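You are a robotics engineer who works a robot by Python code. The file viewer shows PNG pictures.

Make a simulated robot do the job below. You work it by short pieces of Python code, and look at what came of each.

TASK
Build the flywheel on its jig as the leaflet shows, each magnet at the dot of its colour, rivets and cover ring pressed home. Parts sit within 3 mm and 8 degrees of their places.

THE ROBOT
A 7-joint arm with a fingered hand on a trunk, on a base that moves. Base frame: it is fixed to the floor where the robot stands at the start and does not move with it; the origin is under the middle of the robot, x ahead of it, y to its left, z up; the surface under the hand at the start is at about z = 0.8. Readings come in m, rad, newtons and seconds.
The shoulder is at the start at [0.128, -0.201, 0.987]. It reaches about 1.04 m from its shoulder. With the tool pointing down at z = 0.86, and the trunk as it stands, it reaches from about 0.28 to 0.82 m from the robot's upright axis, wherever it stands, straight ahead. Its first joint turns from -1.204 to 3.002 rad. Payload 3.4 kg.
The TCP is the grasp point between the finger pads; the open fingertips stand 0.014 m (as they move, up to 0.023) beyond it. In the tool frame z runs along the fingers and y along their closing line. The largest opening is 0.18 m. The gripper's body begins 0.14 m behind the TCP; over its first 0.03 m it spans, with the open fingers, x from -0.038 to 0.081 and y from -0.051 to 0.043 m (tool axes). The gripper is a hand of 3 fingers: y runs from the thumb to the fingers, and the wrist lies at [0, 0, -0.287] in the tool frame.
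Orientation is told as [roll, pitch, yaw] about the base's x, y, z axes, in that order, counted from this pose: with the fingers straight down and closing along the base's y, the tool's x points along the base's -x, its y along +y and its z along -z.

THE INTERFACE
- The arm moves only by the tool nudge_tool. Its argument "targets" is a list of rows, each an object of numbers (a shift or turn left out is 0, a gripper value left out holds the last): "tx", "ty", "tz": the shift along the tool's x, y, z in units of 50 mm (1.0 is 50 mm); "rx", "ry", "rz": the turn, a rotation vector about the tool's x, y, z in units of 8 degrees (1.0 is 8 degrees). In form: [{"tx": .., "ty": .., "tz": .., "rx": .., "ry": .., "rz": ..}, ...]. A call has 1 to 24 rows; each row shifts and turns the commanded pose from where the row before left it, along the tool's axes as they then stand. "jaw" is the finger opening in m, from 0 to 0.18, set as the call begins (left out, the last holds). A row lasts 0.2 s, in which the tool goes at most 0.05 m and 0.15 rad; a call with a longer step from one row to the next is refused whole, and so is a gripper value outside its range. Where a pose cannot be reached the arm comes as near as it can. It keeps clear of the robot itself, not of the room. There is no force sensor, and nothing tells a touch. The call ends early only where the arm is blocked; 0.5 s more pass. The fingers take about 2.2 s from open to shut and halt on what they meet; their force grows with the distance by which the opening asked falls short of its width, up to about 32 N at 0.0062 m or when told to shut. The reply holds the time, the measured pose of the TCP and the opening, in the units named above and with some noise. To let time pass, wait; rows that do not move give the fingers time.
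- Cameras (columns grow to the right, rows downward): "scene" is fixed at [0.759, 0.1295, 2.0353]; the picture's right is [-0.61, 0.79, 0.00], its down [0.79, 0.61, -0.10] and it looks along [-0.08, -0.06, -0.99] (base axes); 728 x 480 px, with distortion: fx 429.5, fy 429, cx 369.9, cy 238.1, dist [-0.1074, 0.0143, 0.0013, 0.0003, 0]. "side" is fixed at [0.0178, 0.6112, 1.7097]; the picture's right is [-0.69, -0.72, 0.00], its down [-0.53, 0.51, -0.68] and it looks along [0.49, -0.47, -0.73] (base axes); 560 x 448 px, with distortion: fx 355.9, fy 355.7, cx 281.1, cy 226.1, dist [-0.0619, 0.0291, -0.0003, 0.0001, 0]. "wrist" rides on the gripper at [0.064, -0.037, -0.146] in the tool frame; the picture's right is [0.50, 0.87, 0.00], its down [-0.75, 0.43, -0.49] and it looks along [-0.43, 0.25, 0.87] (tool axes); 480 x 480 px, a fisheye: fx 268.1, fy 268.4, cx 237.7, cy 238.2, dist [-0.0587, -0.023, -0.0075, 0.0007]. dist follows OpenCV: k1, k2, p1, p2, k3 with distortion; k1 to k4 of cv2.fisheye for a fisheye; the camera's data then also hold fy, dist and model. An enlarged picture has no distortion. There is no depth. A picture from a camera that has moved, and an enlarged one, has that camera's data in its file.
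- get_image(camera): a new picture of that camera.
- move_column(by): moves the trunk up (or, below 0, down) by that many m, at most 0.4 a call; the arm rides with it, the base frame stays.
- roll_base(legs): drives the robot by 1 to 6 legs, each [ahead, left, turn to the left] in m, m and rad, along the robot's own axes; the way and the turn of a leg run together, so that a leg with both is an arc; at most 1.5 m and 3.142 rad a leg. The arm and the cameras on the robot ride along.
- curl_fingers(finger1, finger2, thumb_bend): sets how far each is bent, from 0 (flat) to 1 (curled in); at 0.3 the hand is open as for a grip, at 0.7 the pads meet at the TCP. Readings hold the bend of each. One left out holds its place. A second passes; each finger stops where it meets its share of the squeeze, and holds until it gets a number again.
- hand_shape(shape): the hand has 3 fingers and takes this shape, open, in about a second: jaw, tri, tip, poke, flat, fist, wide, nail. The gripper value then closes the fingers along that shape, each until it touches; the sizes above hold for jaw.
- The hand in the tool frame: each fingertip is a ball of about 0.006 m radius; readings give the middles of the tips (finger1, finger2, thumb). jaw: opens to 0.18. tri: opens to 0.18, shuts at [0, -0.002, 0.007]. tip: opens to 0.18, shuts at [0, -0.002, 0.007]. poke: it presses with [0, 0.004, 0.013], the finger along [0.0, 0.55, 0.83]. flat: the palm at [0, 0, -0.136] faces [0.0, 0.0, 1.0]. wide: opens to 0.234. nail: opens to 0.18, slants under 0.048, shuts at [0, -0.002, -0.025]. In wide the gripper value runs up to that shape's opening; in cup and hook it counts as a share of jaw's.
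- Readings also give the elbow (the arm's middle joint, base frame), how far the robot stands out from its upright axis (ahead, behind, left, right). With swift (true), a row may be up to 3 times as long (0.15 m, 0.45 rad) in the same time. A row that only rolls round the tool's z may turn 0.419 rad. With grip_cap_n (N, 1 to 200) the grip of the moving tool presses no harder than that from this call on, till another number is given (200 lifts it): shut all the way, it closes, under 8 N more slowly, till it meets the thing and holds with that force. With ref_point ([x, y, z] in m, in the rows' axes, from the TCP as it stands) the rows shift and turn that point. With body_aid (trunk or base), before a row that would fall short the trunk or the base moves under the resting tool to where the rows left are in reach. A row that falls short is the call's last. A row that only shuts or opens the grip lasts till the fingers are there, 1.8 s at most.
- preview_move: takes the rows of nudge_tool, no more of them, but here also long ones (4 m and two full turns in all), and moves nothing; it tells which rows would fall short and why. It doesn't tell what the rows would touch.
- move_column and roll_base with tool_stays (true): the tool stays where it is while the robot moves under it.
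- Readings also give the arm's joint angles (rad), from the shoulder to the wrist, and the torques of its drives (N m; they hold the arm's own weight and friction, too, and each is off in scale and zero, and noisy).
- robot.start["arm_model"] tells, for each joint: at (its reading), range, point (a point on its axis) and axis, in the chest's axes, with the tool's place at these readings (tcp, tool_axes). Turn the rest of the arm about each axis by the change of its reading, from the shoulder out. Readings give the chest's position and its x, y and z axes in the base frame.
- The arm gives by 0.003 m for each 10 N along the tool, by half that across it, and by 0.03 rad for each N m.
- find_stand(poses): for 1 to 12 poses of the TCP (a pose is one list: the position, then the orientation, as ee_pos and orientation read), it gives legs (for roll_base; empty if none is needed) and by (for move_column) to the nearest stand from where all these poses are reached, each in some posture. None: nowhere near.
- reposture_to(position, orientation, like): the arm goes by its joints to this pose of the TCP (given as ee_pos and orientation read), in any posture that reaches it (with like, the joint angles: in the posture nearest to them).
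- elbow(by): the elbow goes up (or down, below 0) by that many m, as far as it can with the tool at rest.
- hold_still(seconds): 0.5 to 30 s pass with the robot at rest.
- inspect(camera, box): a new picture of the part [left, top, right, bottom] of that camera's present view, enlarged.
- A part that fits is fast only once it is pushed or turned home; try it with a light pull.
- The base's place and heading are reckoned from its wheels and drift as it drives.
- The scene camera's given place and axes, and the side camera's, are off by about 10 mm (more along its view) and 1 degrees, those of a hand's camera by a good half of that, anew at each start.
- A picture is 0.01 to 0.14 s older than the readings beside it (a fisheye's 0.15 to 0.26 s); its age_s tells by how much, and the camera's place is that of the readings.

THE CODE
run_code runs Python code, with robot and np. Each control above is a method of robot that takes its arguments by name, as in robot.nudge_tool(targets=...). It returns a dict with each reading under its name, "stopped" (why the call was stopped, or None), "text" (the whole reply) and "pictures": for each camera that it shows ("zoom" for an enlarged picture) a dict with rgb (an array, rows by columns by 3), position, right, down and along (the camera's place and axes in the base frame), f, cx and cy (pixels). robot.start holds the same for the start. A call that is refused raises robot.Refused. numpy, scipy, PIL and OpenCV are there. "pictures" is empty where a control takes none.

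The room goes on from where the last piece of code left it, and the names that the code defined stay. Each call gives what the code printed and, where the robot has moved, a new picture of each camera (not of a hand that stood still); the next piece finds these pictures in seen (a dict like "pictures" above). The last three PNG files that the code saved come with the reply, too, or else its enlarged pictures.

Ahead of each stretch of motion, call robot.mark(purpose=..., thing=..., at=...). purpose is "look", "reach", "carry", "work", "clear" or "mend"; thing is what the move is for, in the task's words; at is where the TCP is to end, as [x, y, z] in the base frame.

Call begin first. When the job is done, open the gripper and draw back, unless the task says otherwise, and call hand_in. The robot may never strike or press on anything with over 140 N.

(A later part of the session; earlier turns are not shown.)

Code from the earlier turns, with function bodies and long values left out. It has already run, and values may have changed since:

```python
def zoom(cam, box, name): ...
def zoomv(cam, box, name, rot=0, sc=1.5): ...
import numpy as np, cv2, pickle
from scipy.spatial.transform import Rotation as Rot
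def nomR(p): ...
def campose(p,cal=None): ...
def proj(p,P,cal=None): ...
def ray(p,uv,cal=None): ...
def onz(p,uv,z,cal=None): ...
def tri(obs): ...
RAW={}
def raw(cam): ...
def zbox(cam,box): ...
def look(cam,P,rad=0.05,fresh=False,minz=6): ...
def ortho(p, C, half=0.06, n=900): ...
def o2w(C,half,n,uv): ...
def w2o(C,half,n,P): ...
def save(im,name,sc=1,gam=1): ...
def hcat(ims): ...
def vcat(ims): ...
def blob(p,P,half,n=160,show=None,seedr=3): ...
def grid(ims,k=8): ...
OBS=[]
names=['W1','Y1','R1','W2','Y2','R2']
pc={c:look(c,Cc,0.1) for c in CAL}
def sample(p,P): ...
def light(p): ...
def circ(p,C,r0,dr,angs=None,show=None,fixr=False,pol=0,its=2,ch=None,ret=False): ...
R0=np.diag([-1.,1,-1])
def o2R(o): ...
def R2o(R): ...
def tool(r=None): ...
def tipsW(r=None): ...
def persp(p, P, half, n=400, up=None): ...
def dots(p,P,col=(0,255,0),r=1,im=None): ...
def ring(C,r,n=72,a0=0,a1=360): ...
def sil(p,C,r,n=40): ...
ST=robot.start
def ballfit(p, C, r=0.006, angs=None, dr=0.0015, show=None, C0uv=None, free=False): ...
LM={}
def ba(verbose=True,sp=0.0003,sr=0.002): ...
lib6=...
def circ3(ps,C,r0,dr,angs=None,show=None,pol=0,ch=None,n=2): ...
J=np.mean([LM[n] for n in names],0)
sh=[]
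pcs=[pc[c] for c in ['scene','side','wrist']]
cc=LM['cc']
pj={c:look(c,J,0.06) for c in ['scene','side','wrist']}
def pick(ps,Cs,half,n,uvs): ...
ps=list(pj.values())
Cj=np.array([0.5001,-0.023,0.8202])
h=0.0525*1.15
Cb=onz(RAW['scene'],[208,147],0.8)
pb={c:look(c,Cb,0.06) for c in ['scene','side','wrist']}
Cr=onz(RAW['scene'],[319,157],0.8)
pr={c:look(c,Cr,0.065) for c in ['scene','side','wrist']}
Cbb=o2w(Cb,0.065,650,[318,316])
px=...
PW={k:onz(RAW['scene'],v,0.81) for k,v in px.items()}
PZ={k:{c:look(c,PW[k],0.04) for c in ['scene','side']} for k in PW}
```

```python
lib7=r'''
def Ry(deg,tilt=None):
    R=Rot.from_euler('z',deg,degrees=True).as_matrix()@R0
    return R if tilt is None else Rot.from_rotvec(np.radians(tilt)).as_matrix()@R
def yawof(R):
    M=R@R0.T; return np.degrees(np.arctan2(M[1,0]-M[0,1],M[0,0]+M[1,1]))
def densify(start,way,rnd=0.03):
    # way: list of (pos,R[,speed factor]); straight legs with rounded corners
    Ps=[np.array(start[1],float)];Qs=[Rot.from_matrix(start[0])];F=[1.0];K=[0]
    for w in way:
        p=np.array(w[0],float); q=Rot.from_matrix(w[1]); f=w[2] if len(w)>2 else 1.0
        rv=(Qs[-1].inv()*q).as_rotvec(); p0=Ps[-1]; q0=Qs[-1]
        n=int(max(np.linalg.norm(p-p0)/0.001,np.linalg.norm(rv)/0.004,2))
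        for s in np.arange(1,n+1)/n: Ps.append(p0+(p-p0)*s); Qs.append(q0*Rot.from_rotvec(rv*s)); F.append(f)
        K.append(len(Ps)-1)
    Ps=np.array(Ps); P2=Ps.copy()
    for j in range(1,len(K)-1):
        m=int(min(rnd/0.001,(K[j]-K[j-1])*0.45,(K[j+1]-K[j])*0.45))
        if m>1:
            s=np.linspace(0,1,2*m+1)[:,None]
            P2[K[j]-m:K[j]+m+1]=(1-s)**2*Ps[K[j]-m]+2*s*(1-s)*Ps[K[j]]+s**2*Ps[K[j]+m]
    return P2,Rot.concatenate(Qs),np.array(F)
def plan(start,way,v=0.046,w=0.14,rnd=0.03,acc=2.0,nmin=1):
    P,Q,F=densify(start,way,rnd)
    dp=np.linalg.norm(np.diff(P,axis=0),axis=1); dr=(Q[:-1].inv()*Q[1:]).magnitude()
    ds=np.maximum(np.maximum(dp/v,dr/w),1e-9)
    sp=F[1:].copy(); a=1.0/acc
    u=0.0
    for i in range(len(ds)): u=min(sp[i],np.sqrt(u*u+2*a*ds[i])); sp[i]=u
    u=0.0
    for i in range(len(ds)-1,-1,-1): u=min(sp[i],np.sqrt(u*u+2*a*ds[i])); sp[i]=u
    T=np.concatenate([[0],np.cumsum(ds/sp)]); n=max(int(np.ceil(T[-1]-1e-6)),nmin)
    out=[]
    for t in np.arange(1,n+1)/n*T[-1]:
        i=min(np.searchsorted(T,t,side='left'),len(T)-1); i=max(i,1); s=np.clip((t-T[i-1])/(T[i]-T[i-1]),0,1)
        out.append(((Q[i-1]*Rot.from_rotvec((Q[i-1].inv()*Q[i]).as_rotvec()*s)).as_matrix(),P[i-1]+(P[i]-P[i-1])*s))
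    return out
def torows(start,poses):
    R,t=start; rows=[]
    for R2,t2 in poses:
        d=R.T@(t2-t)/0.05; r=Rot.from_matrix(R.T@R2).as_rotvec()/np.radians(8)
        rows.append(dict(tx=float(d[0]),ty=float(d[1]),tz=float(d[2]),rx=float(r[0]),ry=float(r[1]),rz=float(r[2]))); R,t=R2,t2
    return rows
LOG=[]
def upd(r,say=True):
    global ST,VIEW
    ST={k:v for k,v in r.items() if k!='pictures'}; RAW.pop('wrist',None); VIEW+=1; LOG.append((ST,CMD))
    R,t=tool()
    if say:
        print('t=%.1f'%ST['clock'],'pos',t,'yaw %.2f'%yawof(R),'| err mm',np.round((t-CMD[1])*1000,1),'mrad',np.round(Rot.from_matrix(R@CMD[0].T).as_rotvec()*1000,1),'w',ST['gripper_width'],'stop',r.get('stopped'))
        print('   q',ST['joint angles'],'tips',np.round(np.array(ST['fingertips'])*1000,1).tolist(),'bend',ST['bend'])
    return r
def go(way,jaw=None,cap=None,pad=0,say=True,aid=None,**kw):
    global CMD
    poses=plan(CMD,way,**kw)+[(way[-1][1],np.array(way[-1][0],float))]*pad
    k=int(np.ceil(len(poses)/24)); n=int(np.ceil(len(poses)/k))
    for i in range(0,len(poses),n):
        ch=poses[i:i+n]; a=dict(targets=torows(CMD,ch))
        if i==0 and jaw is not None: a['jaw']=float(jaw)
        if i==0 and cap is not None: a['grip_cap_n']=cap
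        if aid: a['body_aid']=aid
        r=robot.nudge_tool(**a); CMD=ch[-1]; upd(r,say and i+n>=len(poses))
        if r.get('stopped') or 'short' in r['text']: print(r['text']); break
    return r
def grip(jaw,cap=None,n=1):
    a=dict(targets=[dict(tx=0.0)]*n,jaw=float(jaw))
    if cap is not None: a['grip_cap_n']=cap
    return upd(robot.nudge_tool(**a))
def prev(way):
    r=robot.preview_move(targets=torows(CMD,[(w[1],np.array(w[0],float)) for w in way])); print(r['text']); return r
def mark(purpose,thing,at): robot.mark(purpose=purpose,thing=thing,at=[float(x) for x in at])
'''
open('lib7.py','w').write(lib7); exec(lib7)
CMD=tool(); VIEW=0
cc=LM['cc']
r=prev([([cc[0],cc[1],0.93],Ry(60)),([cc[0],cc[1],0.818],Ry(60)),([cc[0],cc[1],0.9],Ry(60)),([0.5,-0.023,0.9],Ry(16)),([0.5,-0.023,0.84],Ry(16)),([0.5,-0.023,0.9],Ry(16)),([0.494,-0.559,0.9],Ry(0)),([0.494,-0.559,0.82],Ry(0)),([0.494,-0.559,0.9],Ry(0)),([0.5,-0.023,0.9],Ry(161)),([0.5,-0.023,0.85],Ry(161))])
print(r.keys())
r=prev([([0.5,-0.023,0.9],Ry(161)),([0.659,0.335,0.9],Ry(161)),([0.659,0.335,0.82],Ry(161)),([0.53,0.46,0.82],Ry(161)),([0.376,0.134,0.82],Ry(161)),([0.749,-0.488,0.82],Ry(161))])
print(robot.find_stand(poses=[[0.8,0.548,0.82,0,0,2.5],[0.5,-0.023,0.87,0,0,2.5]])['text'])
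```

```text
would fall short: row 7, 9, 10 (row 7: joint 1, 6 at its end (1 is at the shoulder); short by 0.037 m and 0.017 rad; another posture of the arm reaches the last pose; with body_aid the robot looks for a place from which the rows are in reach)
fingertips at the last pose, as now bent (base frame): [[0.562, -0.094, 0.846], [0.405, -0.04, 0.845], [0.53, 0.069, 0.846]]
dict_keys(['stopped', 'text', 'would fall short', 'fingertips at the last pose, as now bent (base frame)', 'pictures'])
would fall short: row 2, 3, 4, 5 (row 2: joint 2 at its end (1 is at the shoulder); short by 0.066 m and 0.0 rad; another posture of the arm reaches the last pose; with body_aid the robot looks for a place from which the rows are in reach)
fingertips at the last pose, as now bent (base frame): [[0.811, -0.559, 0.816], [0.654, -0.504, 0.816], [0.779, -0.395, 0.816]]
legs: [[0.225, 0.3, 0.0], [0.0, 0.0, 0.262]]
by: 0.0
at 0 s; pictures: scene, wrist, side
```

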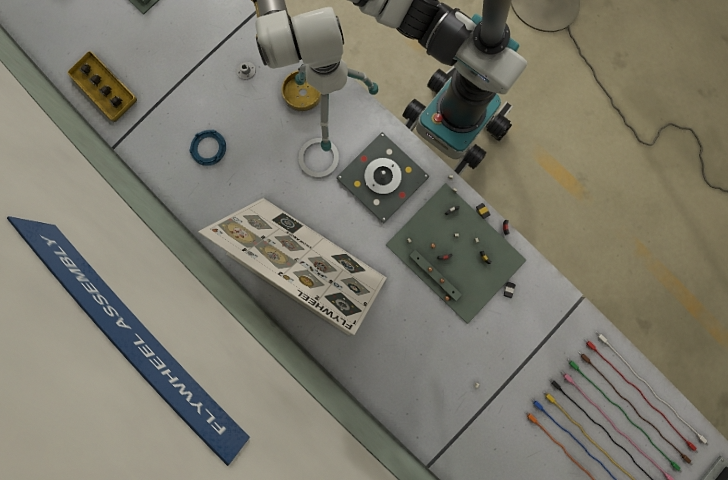

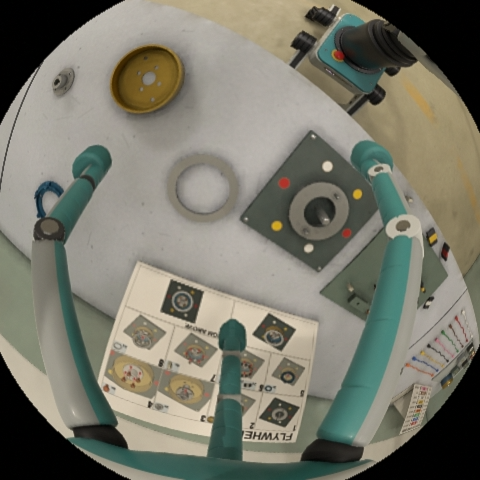

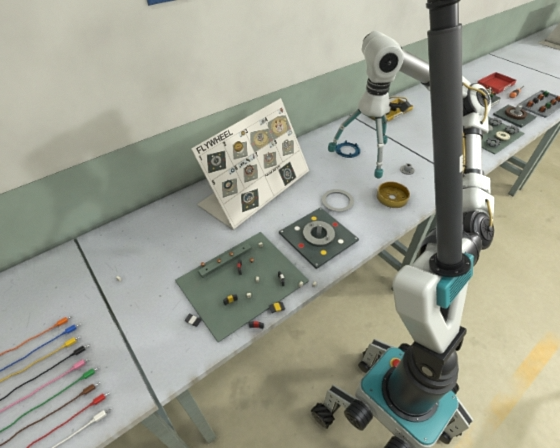

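```python
lib8=r'''
AM=robot.start['arm_model']; QA=np.array(AM['at']); QR=np.array(AM['range']); AP=np.array(AM['point']); AX=np.array(AM['axis']); AX/=np.linalg.norm(AX,axis=1,keepdims=True)
_u,_s,_v=np.linalg.svd(np.array(AM['tool_axes']).T); TR=_u@_v; TP=np.array(AM['tcp'])
def chest(r=None):
    r=ST if r is None else r
    u,s,v=np.linalg.svd(np.array(r['chest axes']).T); return u@v,np.array(r['chest position'])
def _rot(a,t):
    K=np.array([[0,-a[2],a[1]],[a[2],0,-a[0]],[-a[1],a[0],0]]); return np.eye(3)+np.sin(t)*K+(1-np.cos(t))*K@K
def fk(q,ch=None,full=False):
    R,t=chest() if ch is None else ch; R=R.copy(); t=t.copy(); pts=[];axs=[]
    for i in range(7):
        pts.append(R@AP[i]+t); axs.append(R@AX[i])
        M=_rot(AX[i],q[i]-QA[i]); t=t+R@(AP[i]-M@AP[i]); R=R@M
    if full: return R@TR,R@TP+t,np.array(pts),np.array(axs)
    return R@TR,R@TP+t
def ik(Rg,tg,q0,ch=None,its=60,center=0.0):
    ch=chest() if ch is None else ch; q=np.array(q0,float); mid=QR.mean(1); hw=(QR[:,1]-QR[:,0])/2
    for it in range(its):
        R,t,P,A=fk(q,ch,True); e=np.concatenate([tg-t,0.3*Rot.from_matrix(Rg@R.T).as_rotvec()])
        Jm=np.vstack([np.cross(A,t-P).T,0.3*A.T]); 
        g=-center*((q-mid)/hw)**5 if it<its-12 else np.zeros(7)
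        free=np.ones(7,bool)
        for _ in range(3):
            Jf=Jm*free; Ji=Jf.T@np.linalg.inv(Jf@Jf.T+1e-4*np.eye(6)); dq=Ji@e+(np.eye(7)-Ji@Jf)@(g*free)
            bad=((q<=QR[:,0]+1e-6)&(dq<0))|((q>=QR[:,1]-1e-6)&(dq>0))
            if not bad.any(): break
            free&=~bad
        dq*=min(1,0.3/(np.abs(dq).max()+1e-9)); q=np.clip(q+dq,QR[:,0],QR[:,1])
        if center==0 and np.linalg.norm(e)<1e-5: break
    R,t=fk(q,ch); return q,np.linalg.norm(tg-t)+0.3*Rot.from_matrix(Rg@R.T).magnitude(),np.minimum(q-QR[:,0],QR[:,1]-q)
'''
open('lib8.py','w').write(lib8); exec(lib8)
print(fk(ST['joint angles'],full=True))
tg={'cup':(0.442,-0.375),'hub':(0.494,-0.559),'jig':(0.5,-0.023),'blue':(0.749,-0.488),'s1':(0.376,0.134),'r4':(0.659,0.335),'mR1':(0.395,0.344),'mW2':(0.532,0.461),'s6':(0.8,0.548)}
Rc,tc=chest()
for nm,ch in [('now',(Rc,tc)),('up.1',(Rc,tc+[0,0,0.1])),('up.2',(Rc,tc+[0,0,0.2])),('up.2 upright',(np.eye(3),np.array([0.0,0,1.2]))),('up.3 upright',(np.eye(3),np.array([0.0,0,1.3])))]:
    print(nm)
    for k,v in tg.items():
        out=[]
        for z in (0.82,0.92):
            q,e,m=ik(Ry(120),np.array([*v,z]),[2.2,0.8,-1.5,1.6,-0.9,1.7,0.5],ch,center=0.3); out.append('e %.3f m %.2f(j%d)'%(e,m[:6].min(),m[:6].argmin()+1))
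        print('  ',k,out,q.round(2))
```

```text
(array([[-1.    , -0.0001,  0.0041],
       [-0.0001,  1.    , -0.0032],
       [-0.0041, -0.0032, -1.    ]]), array([ 0.4842, -0.1844,  1.0672]), array([[ 0.1284, -0.1254,  0.9869],
       [ 0.1284, -0.2003,  0.9869],
       [ 0.1838, -0.2851,  1.0424],
       [ 0.3313, -0.4609,  1.1869],
       [ 0.4085, -0.3995,  1.2519],
       [ 0.483 , -0.1835,  1.3544],
       [ 0.4833, -0.1836,  1.2994]]), array([[ 0.    , -1.    ,  0.    ],
       [ 0.7079,  0.    , -0.7063],
       [ 0.4798, -0.7338,  0.481 ],
       [-0.667 ,  0.0511,  0.7433],
       [ 0.5308,  0.7326,  0.426 ],
       [-0.8083,  0.5887, -0.0052],
       [ 0.0041, -0.0032, -1.    ]]))
now
   cup ['e 0.000 m 0.14(j6)', 'e 0.000 m 0.00(j6)'] [ 2.82  1.42 -1.92  1.94 -1.25  2.01  0.04]
   hub ['e 0.000 m 0.12(j6)', 'e 0.020 m 0.00(j1)'] [ 2.97  1.44 -2.15  1.42 -1.51  2.01 -0.57]
   jig ['e 0.000 m 0.44(j6)', 'e 0.000 m 0.32(j6)'] [ 2.44  0.54 -1.6   1.79 -1.11  1.69  0.75]
   blue ['e 0.000 m 0.28(j6)', 'e 0.000 m 0.13(j6)'] [ 2.34  0.74 -1.74  0.5  -1.52  1.87 -0.78]
   s1 ['e 0.000 m 0.50(j2)', 'e 0.000 m 0.42(j6)'] [ 2.47  0.12 -1.49  1.79 -1.03  1.59  1.18]
   r4 ['e 0.057 m 0.00(j2)', 'e 0.075 m 0.00(j2)'] [ 2.4  -0.4  -1.91  0.49 -0.91  1.6   0.39]
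   mR1 ['e 0.022 m 0.00(j2)', 'e 0.006 m 0.00(j2)'] [ 2.65 -0.4  -1.72  1.11 -0.79  1.5   0.91]
   mW2 ['e 0.149 m 0.00(j2)', 'e 0.170 m 0.00(j2)'] [ 2.53 -0.4  -1.92  0.81 -0.74  1.34  0.74]
   s6 ['e 0.321 m 0.00(j2)', 'e 0.334 m 0.00(j2)'] [ 2.3  -0.4  -1.97  0.5  -0.89  1.13  0.42]
up.1
   cup ['e 0.000 m 0.39(j4)', 'e 0.000 m 0.14(j6)'] [ 1.9   1.53 -1.18  2.07 -1.41  1.87  0.04]
   hub ['e 0.000 m 0.41(j6)', 'e 0.000 m 0.12(j6)'] [ 1.75  1.58 -1.06  1.56 -1.57  1.88 -0.55]
   jig ['e 0.000 m 0.53(j6)', 'e 0.000 m 0.44(j6)'] [ 2.28  0.56 -1.65  1.91 -1.27  1.57  0.82]
   blue ['e 0.000 m 0.42(j6)', 'e 0.000 m 0.28(j6)'] [ 2.18  0.86 -1.69  0.71 -1.52  1.73 -0.67]
   s1 ['e 0.000 m 0.47(j2)', 'e 0.000 m 0.50(j2)'] [ 2.32  0.09 -1.58  1.9  -1.2   1.47  1.26]
   r4 ['e 0.054 m 0.00(j2)', 'e 0.057 m 0.00(j2)'] [ 2.24 -0.4  -1.86  0.56 -1.08  1.51  0.44]
   mR1 ['e 0.041 m 0.00(j2)', 'e 0.022 m 0.00(j2)'] [ 2.46 -0.4  -1.75  1.22 -0.99  1.38  1.04]
   mW2 ['e 0.153 m 0.00(j2)', 'e 0.149 m 0.00(j2)'] [ 2.2  -0.4  -1.63  0.86 -1.27  1.41  0.84]
   s6 ['e 0.328 m 0.00(j2)', 'e 0.321 m 0.00(j2)'] [ 2.07 -0.4  -1.62  0.48 -1.39  1.17  0.45]
up.2
   cup ['e 0.000 m 0.42(j4)', 'e 0.000 m 0.39(j4)'] [ 1.61  1.59 -1.18  2.12 -1.54  1.61  0.01]
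   hub ['e 0.000 m 0.66(j6)', 'e 0.000 m 0.41(j6)'] [ 1.51  1.63 -1.12  1.61 -1.54  1.59 -0.54]
   jig ['e 0.000 m 0.58(j4)', 'e 0.000 m 0.53(j6)'] [ 2.1   0.56 -1.7   1.96 -1.46  1.48  0.86]
   blue ['e 0.000 m 0.56(j6)', 'e 0.000 m 0.42(j6)'] [ 2.    0.9  -1.62  0.79 -1.54  1.59 -0.64]
   s1 ['e 0.000 m 0.45(j2)', 'e 0.000 m 0.47(j2)'] [ 2.15  0.06 -1.69  1.94 -1.41  1.4   1.33]
   r4 ['e 0.053 m 0.00(j2)', 'e 0.054 m 0.00(j2)'] [ 1.95 -0.4  -1.5   0.55 -1.62  1.55  0.47]
   mR1 ['e 0.034 m 0.00(j2)', 'e 0.041 m 0.00(j2)'] [ 1.93 -0.4  -1.5   1.24 -1.61  1.62  1.19]
   mW2 ['e 0.183 m 0.00(j2)', 'e 0.153 m 0.00(j2)'] [ 2.01 -0.4  -1.6   0.87 -1.49  1.35  0.86]
   s6 ['e 0.335 m 0.00(j2)', 'e 0.328 m 0.00(j2)'] [ 1.89 -0.4  -1.46  0.45 -1.69  1.14  0.47]
up.2 upright
   cup ['e 0.000 m 0.60(j6)', 'e 0.000 m 0.42(j6)'] [ 1.56  1.33 -1.54  1.79 -1.57  1.59 -0.07]
   hub ['e 0.000 m 0.61(j6)', 'e 0.000 m 0.42(j6)'] [ 1.55  1.33 -1.54  1.25 -1.58  1.59 -0.61]
   jig ['e 0.000 m 0.63(j6)', 'e 0.000 m 0.55(j6)'] [ 1.71  0.49 -1.75  1.6  -1.45  1.45  0.56]
   blue ['e 0.077 m 0.00(j3)', 'e 0.061 m 0.00(j3)'] [ 1.59  0.46 -2.57  0.03 -0.54  1.52 -1.01]
   s1 ['e 0.000 m 0.53(j2)', 'e 0.000 m 0.54(j2)'] [ 1.76  0.13 -1.76  1.69 -1.4   1.39  1.  ]
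   r4 ['e 0.116 m 0.00(j2)', 'e 0.110 m 0.00(j2)'] [ 1.61 -0.4  -1.77  0.36 -1.34  1.36  0.25]
   mR1 ['e 0.008 m 0.00(j2)', 'e 0.006 m 0.00(j2)'] [ 1.59 -0.4  -1.58  0.97 -1.54  1.56  0.85]
   mW2 ['e 0.201 m 0.00(j2)', 'e 0.196 m 0.00(j2)'] [ 1.62 -0.4  -1.69  0.6  -1.43  1.3   0.65]
   s6 ['e 0.384 m 0.00(j2)', 'e 0.382 m 0.00(j2)'] [ 1.49 -0.4  -1.45  0.36 -1.69  1.01  0.3 ]
up.3 upright
   cup ['e 0.000 m 0.77(j6)', 'e 0.000 m 0.60(j6)'] [ 1.29  1.3  -1.48  1.75 -1.67  1.41 -0.07]
   hub ['e 0.000 m 0.79(j6)', 'e 0.000 m 0.61(j6)'] [ 1.29  1.3  -1.46  1.21 -1.58  1.4  -0.62]
   jig ['e 0.000 m 0.71(j6)', 'e 0.000 m 0.63(j6)'] [ 1.51  0.48 -1.73  1.57 -1.62  1.38  0.57]
   blue ['e 0.108 m 0.00(j3)', 'e 0.077 m 0.00(j3)'] [ 1.58  0.54 -2.57  0.33 -0.55  1.24 -0.94]
   s1 ['e 0.000 m 0.52(j2)', 'e 0.000 m 0.53(j2)'] [ 1.54  0.12 -1.78  1.66 -1.62  1.36  1.02]
   r4 ['e 0.134 m 0.00(j2)', 'e 0.116 m 0.00(j2)'] [ 1.38 -0.4  -1.37  0.34 -1.87  1.32  0.23]
   mR1 ['e 0.030 m 0.00(j2)', 'e 0.008 m 0.00(j2)'] [ 1.32 -0.4  -1.51  0.95 -1.84  1.55  0.82]
   mW2 ['e 0.216 m 0.00(j2)', 'e 0.201 m 0.00(j2)'] [ 1.42 -0.4  -1.63  0.58 -1.65  1.24  0.65]
   s6 ['e 0.403 m 0.00(j2)', 'e 0.384 m 0.00(j2)'] [ 1.35 -0.4  -1.45  0.37 -1.78  0.93  0.27]
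at 0 s; pictures: none, as the robot has not moved
```

```python
P=lambda k,z,y=2.0:[*tg[k],z,0,0,y]
print(robot.find_stand(poses=[P('cup',0.82),P('cup',0.92),P('hub',0.82,0.3),P('hub',0.92,0.3),P('jig',0.84),P('blue',0.81),P('blue',0.9),P('r4',0.8),P('r4',0.9)])['text'])
print(robot.find_stand(poses=[P('jig',0.84),P('mW2',0.8),P('s6',0.8),P('s6',0.9),P('s1',0.8),[0.57,-0.207,0.8,0,0,2]])['text'])
for sh_ in [(0,0.08,0.1),(0.03,0.09,0.1),(0.0,0.1,0.1),(0,0.5,0.1),(0.05,0.5,0.1)]:
    ch=(Rc,tc+sh_); print(sh_)
    for k,v in tg.items():
        if (sh_[1]<0.3)!=(k in('cup','hub','blue','r4')) and k!='jig': continue
        out=[]
        for z in (0.81,0.9):
            q,e,m=ik(Ry(120),np.array([*v,z]),[2.2,0.8,-1.5,1.6,-0.9,1.7,0.5],ch,center=0.3); out.append('e %.3f m %.2f(j%d)'%(e,m[:6].min(),m[:6].argmin()+1))
        print('  ',k,out,q.round(2))
a=zoomv('side',[140,230,500,448],'a.png',0,2)
a=zoomv('scene',[380,20,560,200],'b.png',0,1.5)
a=zoomv('wrist',[270,0,430,140],'c.png',0,1.5)
```

```text
legs: [[0.15, 0.075, 0.0]]
by: 0.0
legs: [[0.15, 0.525, 0.0]]
by: 0.0
(0, 0.08, 0.1)
   cup ['e 0.000 m 0.50(j6)', 'e 0.000 m 0.27(j6)'] [ 1.35  1.71 -0.77  1.94 -1.42  1.74 -0.24]
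   hub ['e 0.000 m 0.43(j6)', 'e 0.000 m 0.17(j6)'] [ 1.7   1.59 -1.06  1.34 -1.63  1.83 -0.78]
   jig ['e 0.000 m 0.47(j4)', 'e 0.000 m 0.41(j6)'] [ 2.23  0.78 -1.65  2.01 -1.33  1.6   0.7 ]
   blue ['e 0.000 m 0.42(j6)', 'e 0.000 m 0.29(j6)'] [ 2.13  0.8  -1.63  0.39 -1.59  1.71 -0.95]
   r4 ['e 0.000 m 0.11(j2)', 'e 0.000 m 0.09(j2)'] [ 2.15 -0.31 -1.68  0.63 -1.32  1.63  0.41]
(0.03, 0.09, 0.1)
   cup ['e 0.000 m 0.48(j4)', 'e 0.000 m 0.51(j4)'] [ 1.    1.98 -0.63  2.   -1.25  1.47 -0.35]
   hub ['e 0.000 m 0.50(j6)', 'e 0.000 m 0.26(j6)'] [ 1.31  1.7  -0.77  1.38 -1.52  1.75 -0.81]
   jig ['e 0.000 m 0.37(j4)', 'e 0.000 m 0.40(j6)'] [ 2.24  0.83 -1.63  2.11 -1.32  1.61  0.75]
   blue ['e 0.000 m 0.42(j6)', 'e 0.000 m 0.29(j6)'] [ 2.15  0.94 -1.65  0.6  -1.57  1.72 -0.87]
   r4 ['e 0.000 m 0.18(j2)', 'e 0.000 m 0.17(j2)'] [ 2.18 -0.23 -1.69  0.84 -1.29  1.6   0.54]
(0.0, 0.1, 0.1)
   cup ['e 0.000 m 0.52(j6)', 'e 0.000 m 0.32(j6)'] [ 1.23  1.76 -0.69  1.9  -1.4   1.69 -0.31]
   hub ['e 0.000 m 0.43(j6)', 'e 0.000 m 0.17(j6)'] [ 1.74  1.58 -1.09  1.27 -1.65  1.84 -0.84]
   jig ['e 0.000 m 0.45(j4)', 'e 0.000 m 0.39(j6)'] [ 2.23  0.84 -1.64  2.02 -1.34  1.61  0.66]
   blue ['e 0.000 m 0.30(j4)', 'e 0.000 m 0.17(j4)'] [ 2.12  0.74 -1.59  0.21 -1.64  1.71 -1.06]
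   r4 ['e 0.000 m 0.17(j2)', 'e 0.000 m 0.16(j2)'] [ 2.16 -0.24 -1.69  0.73 -1.31  1.62  0.44]
(0, 0.5, 0.1)
   jig ['e 0.000 m 0.42(j6)', 'e 0.000 m 0.18(j6)'] [ 1.76  1.57 -1.13  1.65 -1.55  1.83 -0.44]
   s1 ['e 0.000 m 0.21(j4)', 'e 0.000 m 0.25(j4)'] [ 1.22  1.81 -0.64  2.27 -1.31  1.64  0.02]
   mR1 ['e 0.000 m 0.13(j4)', 'e 0.000 m 0.17(j4)'] [ 2.22  1.01 -1.55  2.34 -1.29  1.65  0.82]
   mW2 ['e 0.000 m 0.53(j6)', 'e 0.000 m 0.44(j6)'] [ 2.24  0.59 -1.67  1.85 -1.32  1.56  0.72]
   s6 ['e 0.000 m 0.39(j2)', 'e 0.000 m 0.33(j6)'] [ 2.11 -0.04 -1.66  0.46 -1.41  1.67 -0.02]
(0.05, 0.5, 0.1)
   jig ['e 0.000 m 0.53(j6)', 'e 0.000 m 0.36(j6)'] [ 1.13  1.8  -0.66  1.78 -1.38  1.65 -0.46]
   s1 ['e 0.000 m 0.09(j4)', 'e 0.000 m 0.13(j4)'] [ 1.18  2.1  -0.7   2.38 -1.2   1.42 -0.11]
   mR1 ['e 0.006 m 0.00(j4)', 'e 0.000 m 0.03(j4)'] [ 2.22  1.02 -1.51  2.48 -1.24  1.64  0.95]
   mW2 ['e 0.000 m 0.48(j4)', 'e 0.000 m 0.45(j6)'] [ 2.25  0.61 -1.65  2.   -1.31  1.56  0.85]
   s6 ['e 0.000 m 0.48(j6)', 'e 0.000 m 0.39(j6)'] [ 2.15  0.11 -1.71  0.84 -1.34  1.62  0.2 ]
at 0 s; pictures: scene, wrist, side, a.png, b.png, c.png
```

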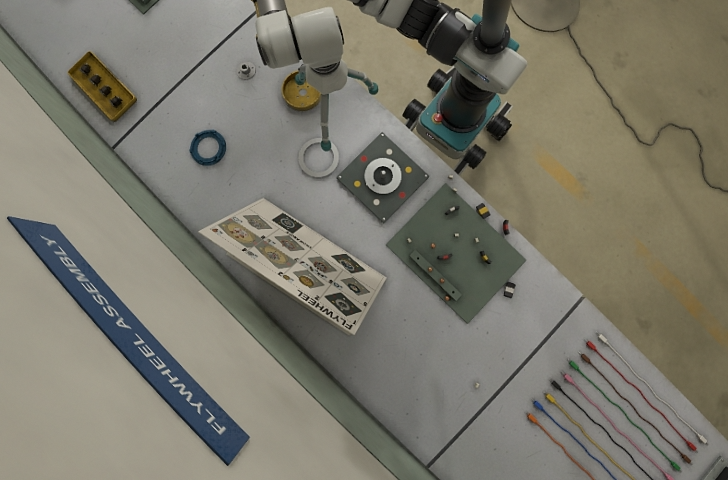

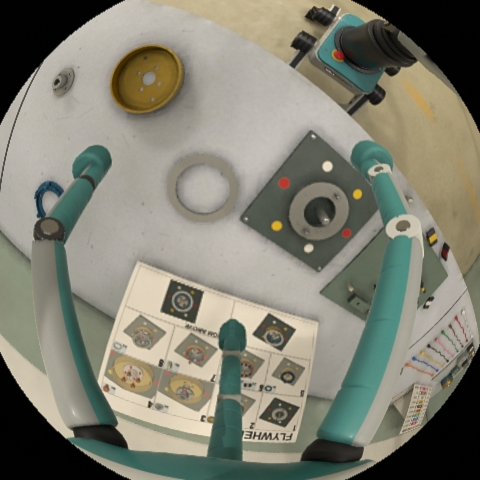

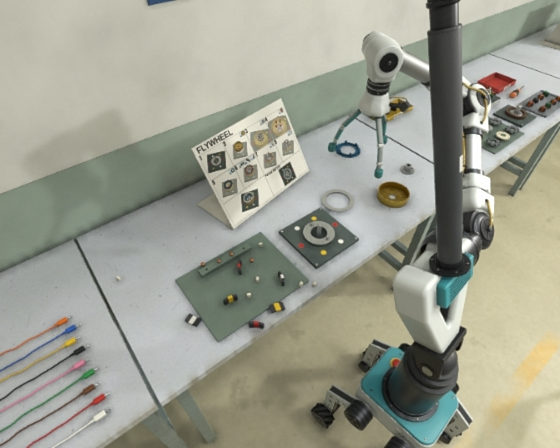

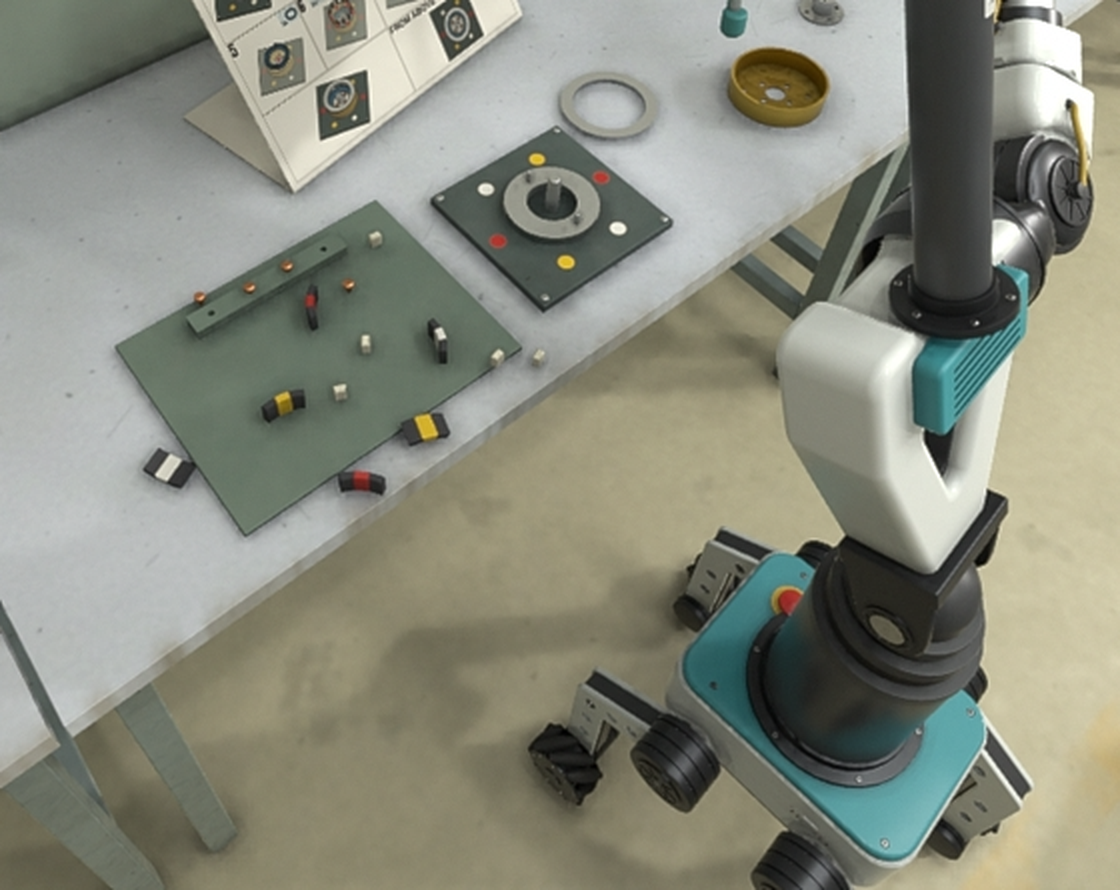

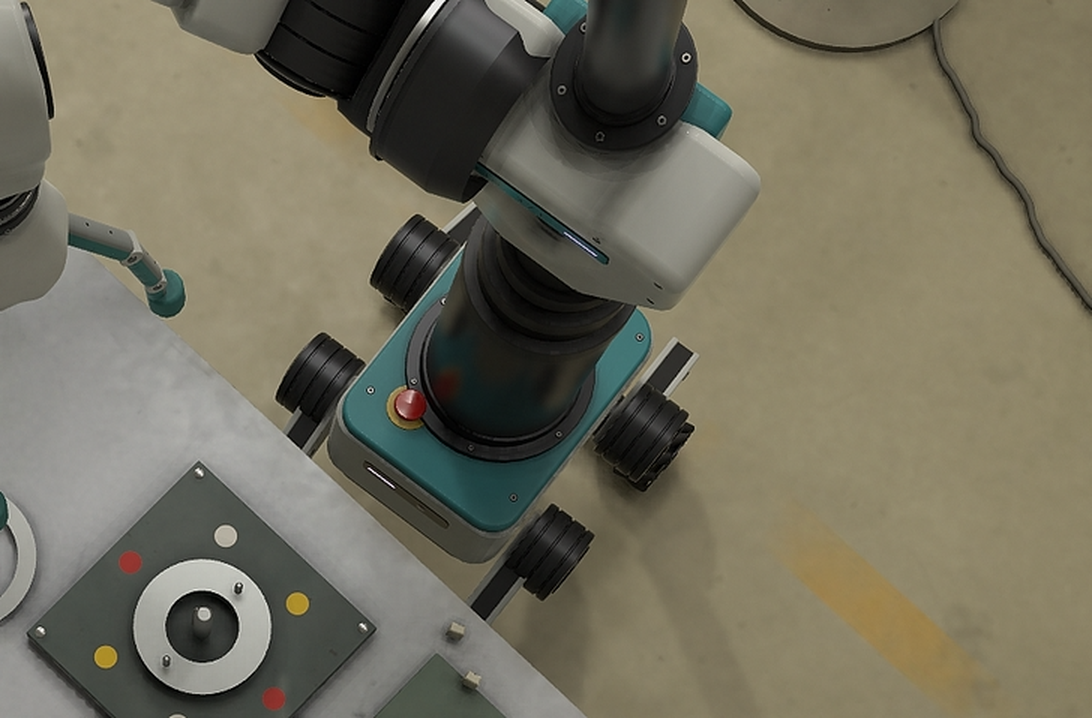

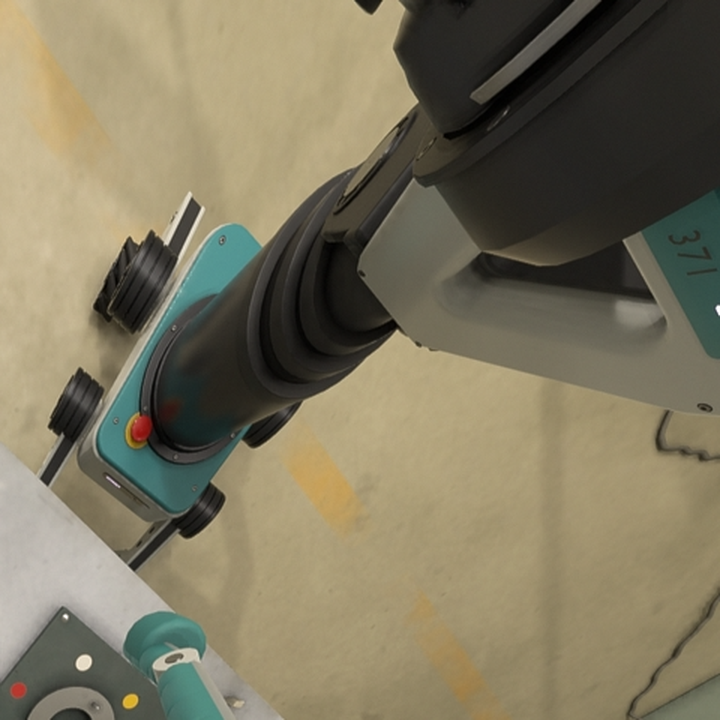

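```python
mark('reach','flywheel cup',[cc[0],cc[1],0.82])
r=upd(robot.move_column(by=0.14,tool_stays=True)); print(r['text'])
r=upd(robot.roll_base(legs=[[0.04,0.085,0.0]],tool_stays=True)); print(r['text'])
```

```text
t=2.9 pos [ 0.4887 -0.1897  1.0613] yaw -0.00 | err mm [-1.4  0.3 -0.4] mrad [ 2.  1. -0.] w 0.1802 stop None
   q [2.335, 0.864, -1.833, 1.749, -1.14, 1.724, 2.435] tips [[83.8, 48.2, 6.9], [-83.0, 48.2, 7.1], [0.4, -95.8, 7.3]] bend [0.3, 0.3, 0.3]
clock: 2.9
ee_pos: [0.4887, -0.1897, 1.0613]
orientation: [0.001, 0.005, 0.0]
gripper_width: 0.1802
shape: jaw
bend: [0.3, 0.3, 0.3]
fingertips: [[0.0838, 0.0482, 0.0069], [-0.083, 0.0482, 0.0071], [0.0004, -0.0958, 0.0073]]
joint angles: [2.335, 0.864, -1.833, 1.749, -1.14, 1.724, 2.435]
joint torques: [18.51, -5.77, 9.33, -2.62, 0.79, 0.31, 0.1]
elbow: [0.2881, -0.4755, 1.286]
trunk travel left (down, up): [-0.24, 0.302]
robot x, y, heading: [0.0022, 0.0014, 0.001]
stands out: [0.592, 0.256, 0.238, 0.559]
chest position: [0.0449, -0.0046, 1.1341]
chest axes: [[0.9902, 0.0006, -0.1396], [0.0, 1.0, 0.0045], [0.1396, -0.0045, 0.9902]]
t=5.4 pos [ 0.4894 -0.1916  1.0627] yaw -0.00 | err mm [-0.7 -1.6  1. ] mrad [ 2.  0. -0.] w 0.1802 stop None
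   q [2.374, 1.103, -1.813, 1.848, -1.189, 1.831, 2.33] tips [[83.8, 48.2, 6.9], [-83.0, 48.2, 7.1], [0.4, -95.8, 7.3]] bend [0.3, 0.3, 0.3]
clock: 5.4
ee_pos: [0.4894, -0.1916, 1.0627]
orientation: [0.001, 0.004, 0.0]
gripper_width: 0.1802
shape: jaw
bend: [0.3, 0.3, 0.3]
fingertips: [[0.0838, 0.0482, 0.0069], [-0.083, 0.0482, 0.0071], [0.0004, -0.0958, 0.0073]]
joint angles: [2.374, 1.103, -1.813, 1.848, -1.189, 1.831, 2.33]
joint torques: [15.3, -9.55, 8.5, -2.76, 0.8, 0.23, 0.07]
elbow: [0.264, -0.4431, 1.247]
trunk travel left (down, up): [-0.24, 0.302]
robot x, y, heading: [0.0403, 0.0853, 0.002]
stands out: [0.549, 0.289, 0.26, 0.613]
chest position: [0.0855, 0.0789, 1.1341]
chest axes: [[0.9903, 0.0011, -0.139], [-0.0005, 1.0, 0.0047], [0.139, -0.0046, 0.9903]]
at 5 s; pictures: scene, wrist, side
```

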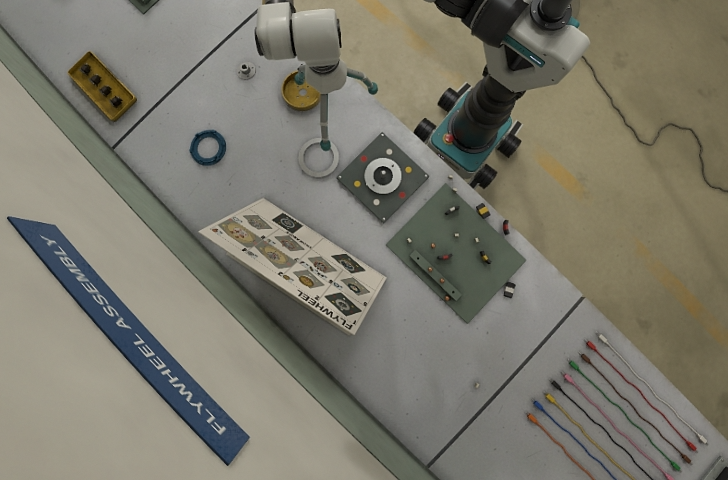

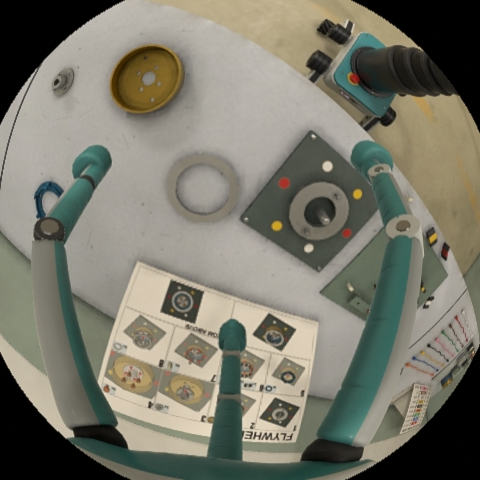

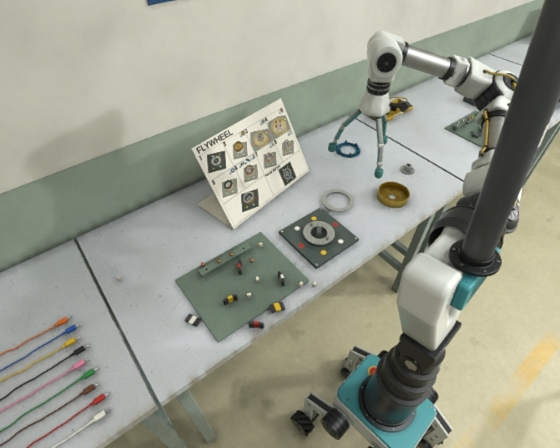

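```python
Rc,tc=chest()
for sh_ in [(0,0,0),(0.05,0,0),(0.08,0,0)]:
    ch=(Rc,tc+sh_); print(sh_)
    for k in ('cup','hub','jig','blue','r4'):
        v=tg[k]; out=[]
        for z in (0.81,0.9):
            q,e,m=ik(Ry(120),np.array([*v,z])+[-0.006,0.006,0.005],[2.2,0.8,-1.5,1.6,-0.9,1.7,0.5],ch,center=0.3); out.append('e %.3f m %.2f(j%d)'%(e,m[:6].min(),m[:6].argmin()+1))
        print('  ',k,out,q.round(2))
```

```text
(0, 0, 0)
   cup ['e 0.000 m 0.54(j6)', 'e 0.000 m 0.30(j6)'] [ 1.4   1.63 -1.12  1.92 -1.5   1.7  -0.23]
   hub ['e 0.000 m 0.51(j6)', 'e 0.000 m 0.27(j6)'] [ 1.59  1.55 -1.29  1.31 -1.62  1.73 -0.77]
   jig ['e 0.000 m 0.54(j4)', 'e 0.000 m 0.48(j6)'] [ 1.96  0.76 -1.73  1.96 -1.39  1.52  0.66]
   blue ['e 0.000 m 0.15(j4)', 'e 0.000 m 0.09(j4)'] [ 1.81  0.66 -1.57  0.12 -1.63  1.66 -1.06]
   r4 ['e 0.000 m 0.04(j2)', 'e 0.000 m 0.03(j2)'] [ 1.83 -0.37 -1.67  0.48 -1.39  1.61  0.33]
(0.05, 0, 0)
   cup ['e 0.000 m 0.46(j4)', 'e 0.000 m 0.47(j6)'] [ 1.02  1.84 -0.85  2.04 -1.4   1.54 -0.26]
   hub ['e 0.000 m 0.58(j6)', 'e 0.000 m 0.35(j6)'] [ 1.2   1.71 -0.99  1.45 -1.52  1.66 -0.76]
   jig ['e 0.000 m 0.39(j4)', 'e 0.000 m 0.40(j4)'] [ 1.97  0.79 -1.71  2.11 -1.38  1.52  0.78]
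   blue ['e 0.000 m 0.49(j6)', 'e 0.000 m 0.36(j6)'] [ 1.85  0.96 -1.66  0.68 -1.54  1.65 -0.81]
   r4 ['e 0.000 m 0.14(j2)', 'e 0.000 m 0.13(j2)'] [ 1.88 -0.27 -1.71  0.8  -1.33  1.56  0.53]
(0.08, 0, 0)
   cup ['e 0.000 m 0.39(j4)', 'e 0.000 m 0.40(j4)'] [ 0.93  1.99 -0.85  2.11 -1.33  1.42 -0.31]
   hub ['e 0.000 m 0.65(j6)', 'e 0.000 m 0.48(j6)'] [ 0.95  1.84 -0.89  1.52 -1.38  1.53 -0.78]
   jig ['e 0.000 m 0.30(j4)', 'e 0.000 m 0.31(j4)'] [ 1.98  0.8  -1.7   2.2  -1.38  1.51  0.86]
   blue ['e 0.000 m 0.49(j6)', 'e 0.000 m 0.35(j6)'] [ 1.86  1.07 -1.66  0.86 -1.54  1.65 -0.74]
   r4 ['e 0.000 m 0.17(j2)', 'e 0.000 m 0.17(j2)'] [ 1.9  -0.23 -1.71  0.94 -1.31  1.53  0.63]
at 5 s; pictures: none, as the robot has not moved
```

```python
r=upd(robot.roll_base(legs=[[0.06,0.0,0.0]],tool_stays=True))
lib9=r'''
LR={**{n:0.00875 for n in ['W1','Y1','R1','W2','Y2','R2']},**{n:0.0033 for n in ['c1','c2','c3','c4','cp1','cp2']},'cc':0.012,'h1':0.003,'h2':0.003,'h3':0.003,'h4':0.003,'ht':0.0074,'k1':0.00355,'k4':0.00355}
def collect(ns,cam='wrist',dr=0.003,add=True,sh=None,view=None):
    raw(cam); p0=RAW[cam]; out={}
    for n in ns:
        if n not in LM: continue
        P=W2O(LM[n]) if cam=='wrist' else LM[n]
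        uv=proj(p0,P); H,W=p0['rgb'].shape[:2]
        if cam=='wrist' and np.hypot(uv[0]-238,uv[1]-238)>232: continue
        if not(8<uv[0]<W-8 and 8<uv[1]<H-8): continue
        try: p=look(cam,P,LR[n]+0.008)
        except Exception as e: continue
        ch=[1,0.5,-1] if n[0]=='c' and n!='cc' else None; pol=1 if n[0] in 'hk' else 0
        s=[]; C,r,e,E,res=circ(p,P,LR[n],min(dr,LR[n]*0.8),pol=pol,ch=ch,its=3,show=s,ret=True)
        D=np.linalg.norm(P-p['position']); fr=np.mean(np.abs(res)<max(0.00012,0.5*D/p['f']))
        ok=fr>0.62 and abs(r/LR[n]-1)<0.05+0.0001/LR[n]
        if sh is not None: sh.append(cv2.resize(s[0],(120,120)) if ok else cv2.resize(s[0],(120,120))//3)
        if ok:
            out[n]=np.round((C-P)[:2]*1000,2).tolist()
            if add: OBS.append((n,light(p),proj(p,C),max(0.4,0.00006*p['f']/D),VIEW if view is None else view))
    return out
def W2O(P): return np.asarray(P,float)
'''
open('lib9.py','w').write(lib9); exec(lib9)
sh=[]; print(collect(list(LR),sh=sh)); save(grid(sh,10),'a.png')
CMD=tool()
r=go([([cc[0],cc[1],0.90],Ry(60))],jaw=0.15)
print(r['text'])
```

```text
t=7.3 pos [ 0.4911 -0.1898  1.0612] yaw 0.11 | err mm [ 1.   0.2 -0.5] mrad [ 2. -2.  2.] w 0.1802 stop None
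   q [2.407, 1.196, -1.77, 2.018, -1.143, 1.868, 2.431] tips [[83.8, 48.2, 6.9], [-83.0, 48.2, 7.1], [0.4, -95.8, 7.3]] bend [0.3, 0.3, 0.3]
{'W1': [-1.43, -0.55], 'Y1': [-1.3, -0.29], 'R1': [-1.04, -0.19], 'W2': [-0.9, -0.32], 'Y2': [-0.98, -0.56], 'R2': [-1.25, -0.76], 'c1': [-0.68, 0.24], 'c2': [-0.64, 0.21], 'c3': [-0.62, 0.2], 'c4': [-0.68, 0.21], 'cp1': [-0.74, 0.25], 'cp2': [-0.64, 0.18], 'cc': [-0.68, 0.24], 'h1': [-0.57, 0.22], 'k4': [-1.84, -1.5]}
t=10.6 pos [ 0.4393 -0.3744  0.9028] yaw 59.82 | err mm [-2.6  0.3  2.8] mrad [-3.2 -1.6 -3.2] w 0.1497 stop None
   q [2.185, 1.785, -1.78, 2.068, -1.546, 1.838, 0.822] tips [[69.8, 40.7, 8.0], [-69.5, 41.1, 6.6], [-1.0, -81.3, 7.1]] bend [0.37, 0.37, 0.37]
clock: 10.6
ee_pos: [0.4393, -0.3744, 0.9028]
orientation: [-0.003, 0.002, 1.044]
gripper_width: 0.1497
shape: jaw
bend: [0.37, 0.37, 0.37]
fingertips: [[0.0698, 0.0407, 0.008], [-0.0695, 0.0411, 0.0066], [-0.001, -0.0813, 0.0071]]
joint angles: [2.185, 1.785, -1.78, 2.068, -1.546, 1.838, 0.822]
joint torques: [5.58, -9.23, 9.25, 0.62, 0.83, 0.29, 0.13]
elbow: [0.1205, -0.4998, 1.0998]
joints allow a turn about the tool's z of: [2.094, -3.665]
trunk travel left (down, up): [-0.24, 0.302]
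robot x, y, heading: [0.096, 0.0862, 0.003]
stands out: [0.422, 0.264, 0.259, 0.656]
chest position: [0.1445, 0.0768, 1.1303]
chest axes: [[0.9897, 0.0023, -0.143], [-0.0014, 1.0, 0.0061], [0.1431, -0.0059, 0.9897]]
at 11 s; pictures: scene, wrist, side, a.png
```

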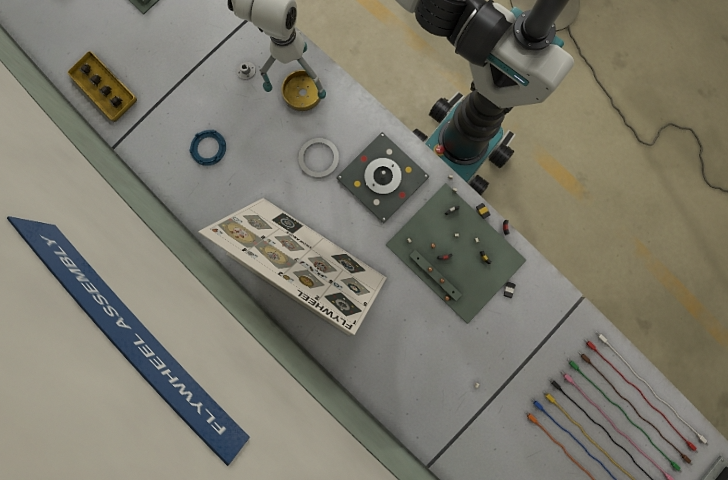

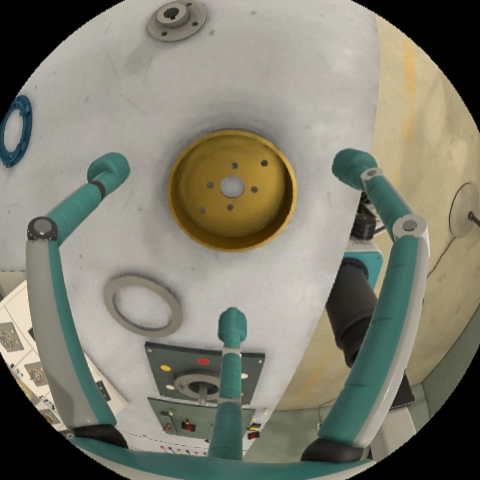

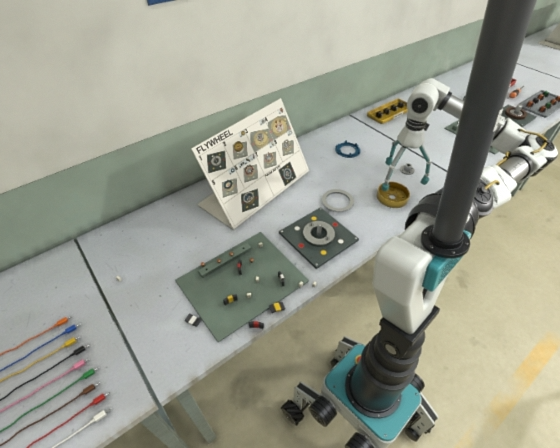

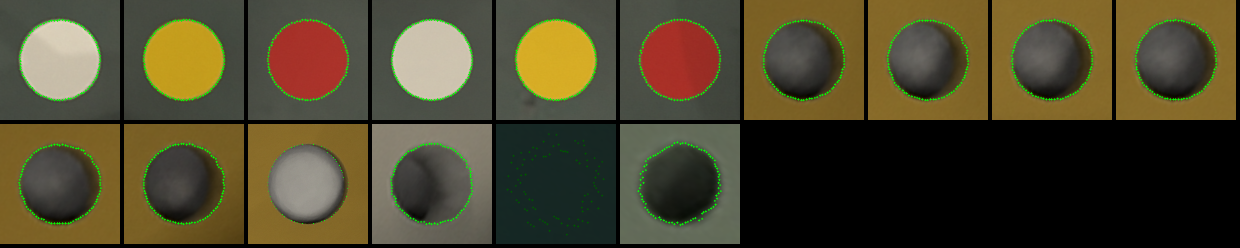

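```python
sh=[]; print(collect(['cc','W1','Y1','R1','W2','Y2','R2','ht'],dr=0.005,sh=sh,add=False))
Ccc=circ(look('wrist',LM['cc'],0.03),LM['cc'],0.012,0.005,its=3); print(Ccc)
p=look('wrist',LM['cc'],0.07); save(dots(p,[LM[n] for n in ['c1','c2','c3','c4','cp1','cp2','cc']],r=2),'b.png',2)
save(grid(sh,10),'a.png')
T=tipsW(); ims=[]
for c in ['wrist','side','scene']:
    raw(c)
    for i in range(3):
        p=look(c,T[i],0.025); q=persp(p,T[i]+[0,0,0.005],0.028,400)
        ims.append(dots(q,sil(q,T[i],0.006),(255,0,0)))
save(grid(ims,3),'c.png')
```

```text
{'cc': [-0.08, 3.92], 'W1': [-0.45, 5.07], 'Y1': [-0.19, 5.12], 'R1': [-0.4, 4.91], 'W2': [-0.83, 4.69]}
(array([ 0.4418, -0.3708,  0.7989]), np.float64(0.01213413894680217), 1.9991411020083005e-05)
at 11 s; pictures: b.png, a.png, c.png
```

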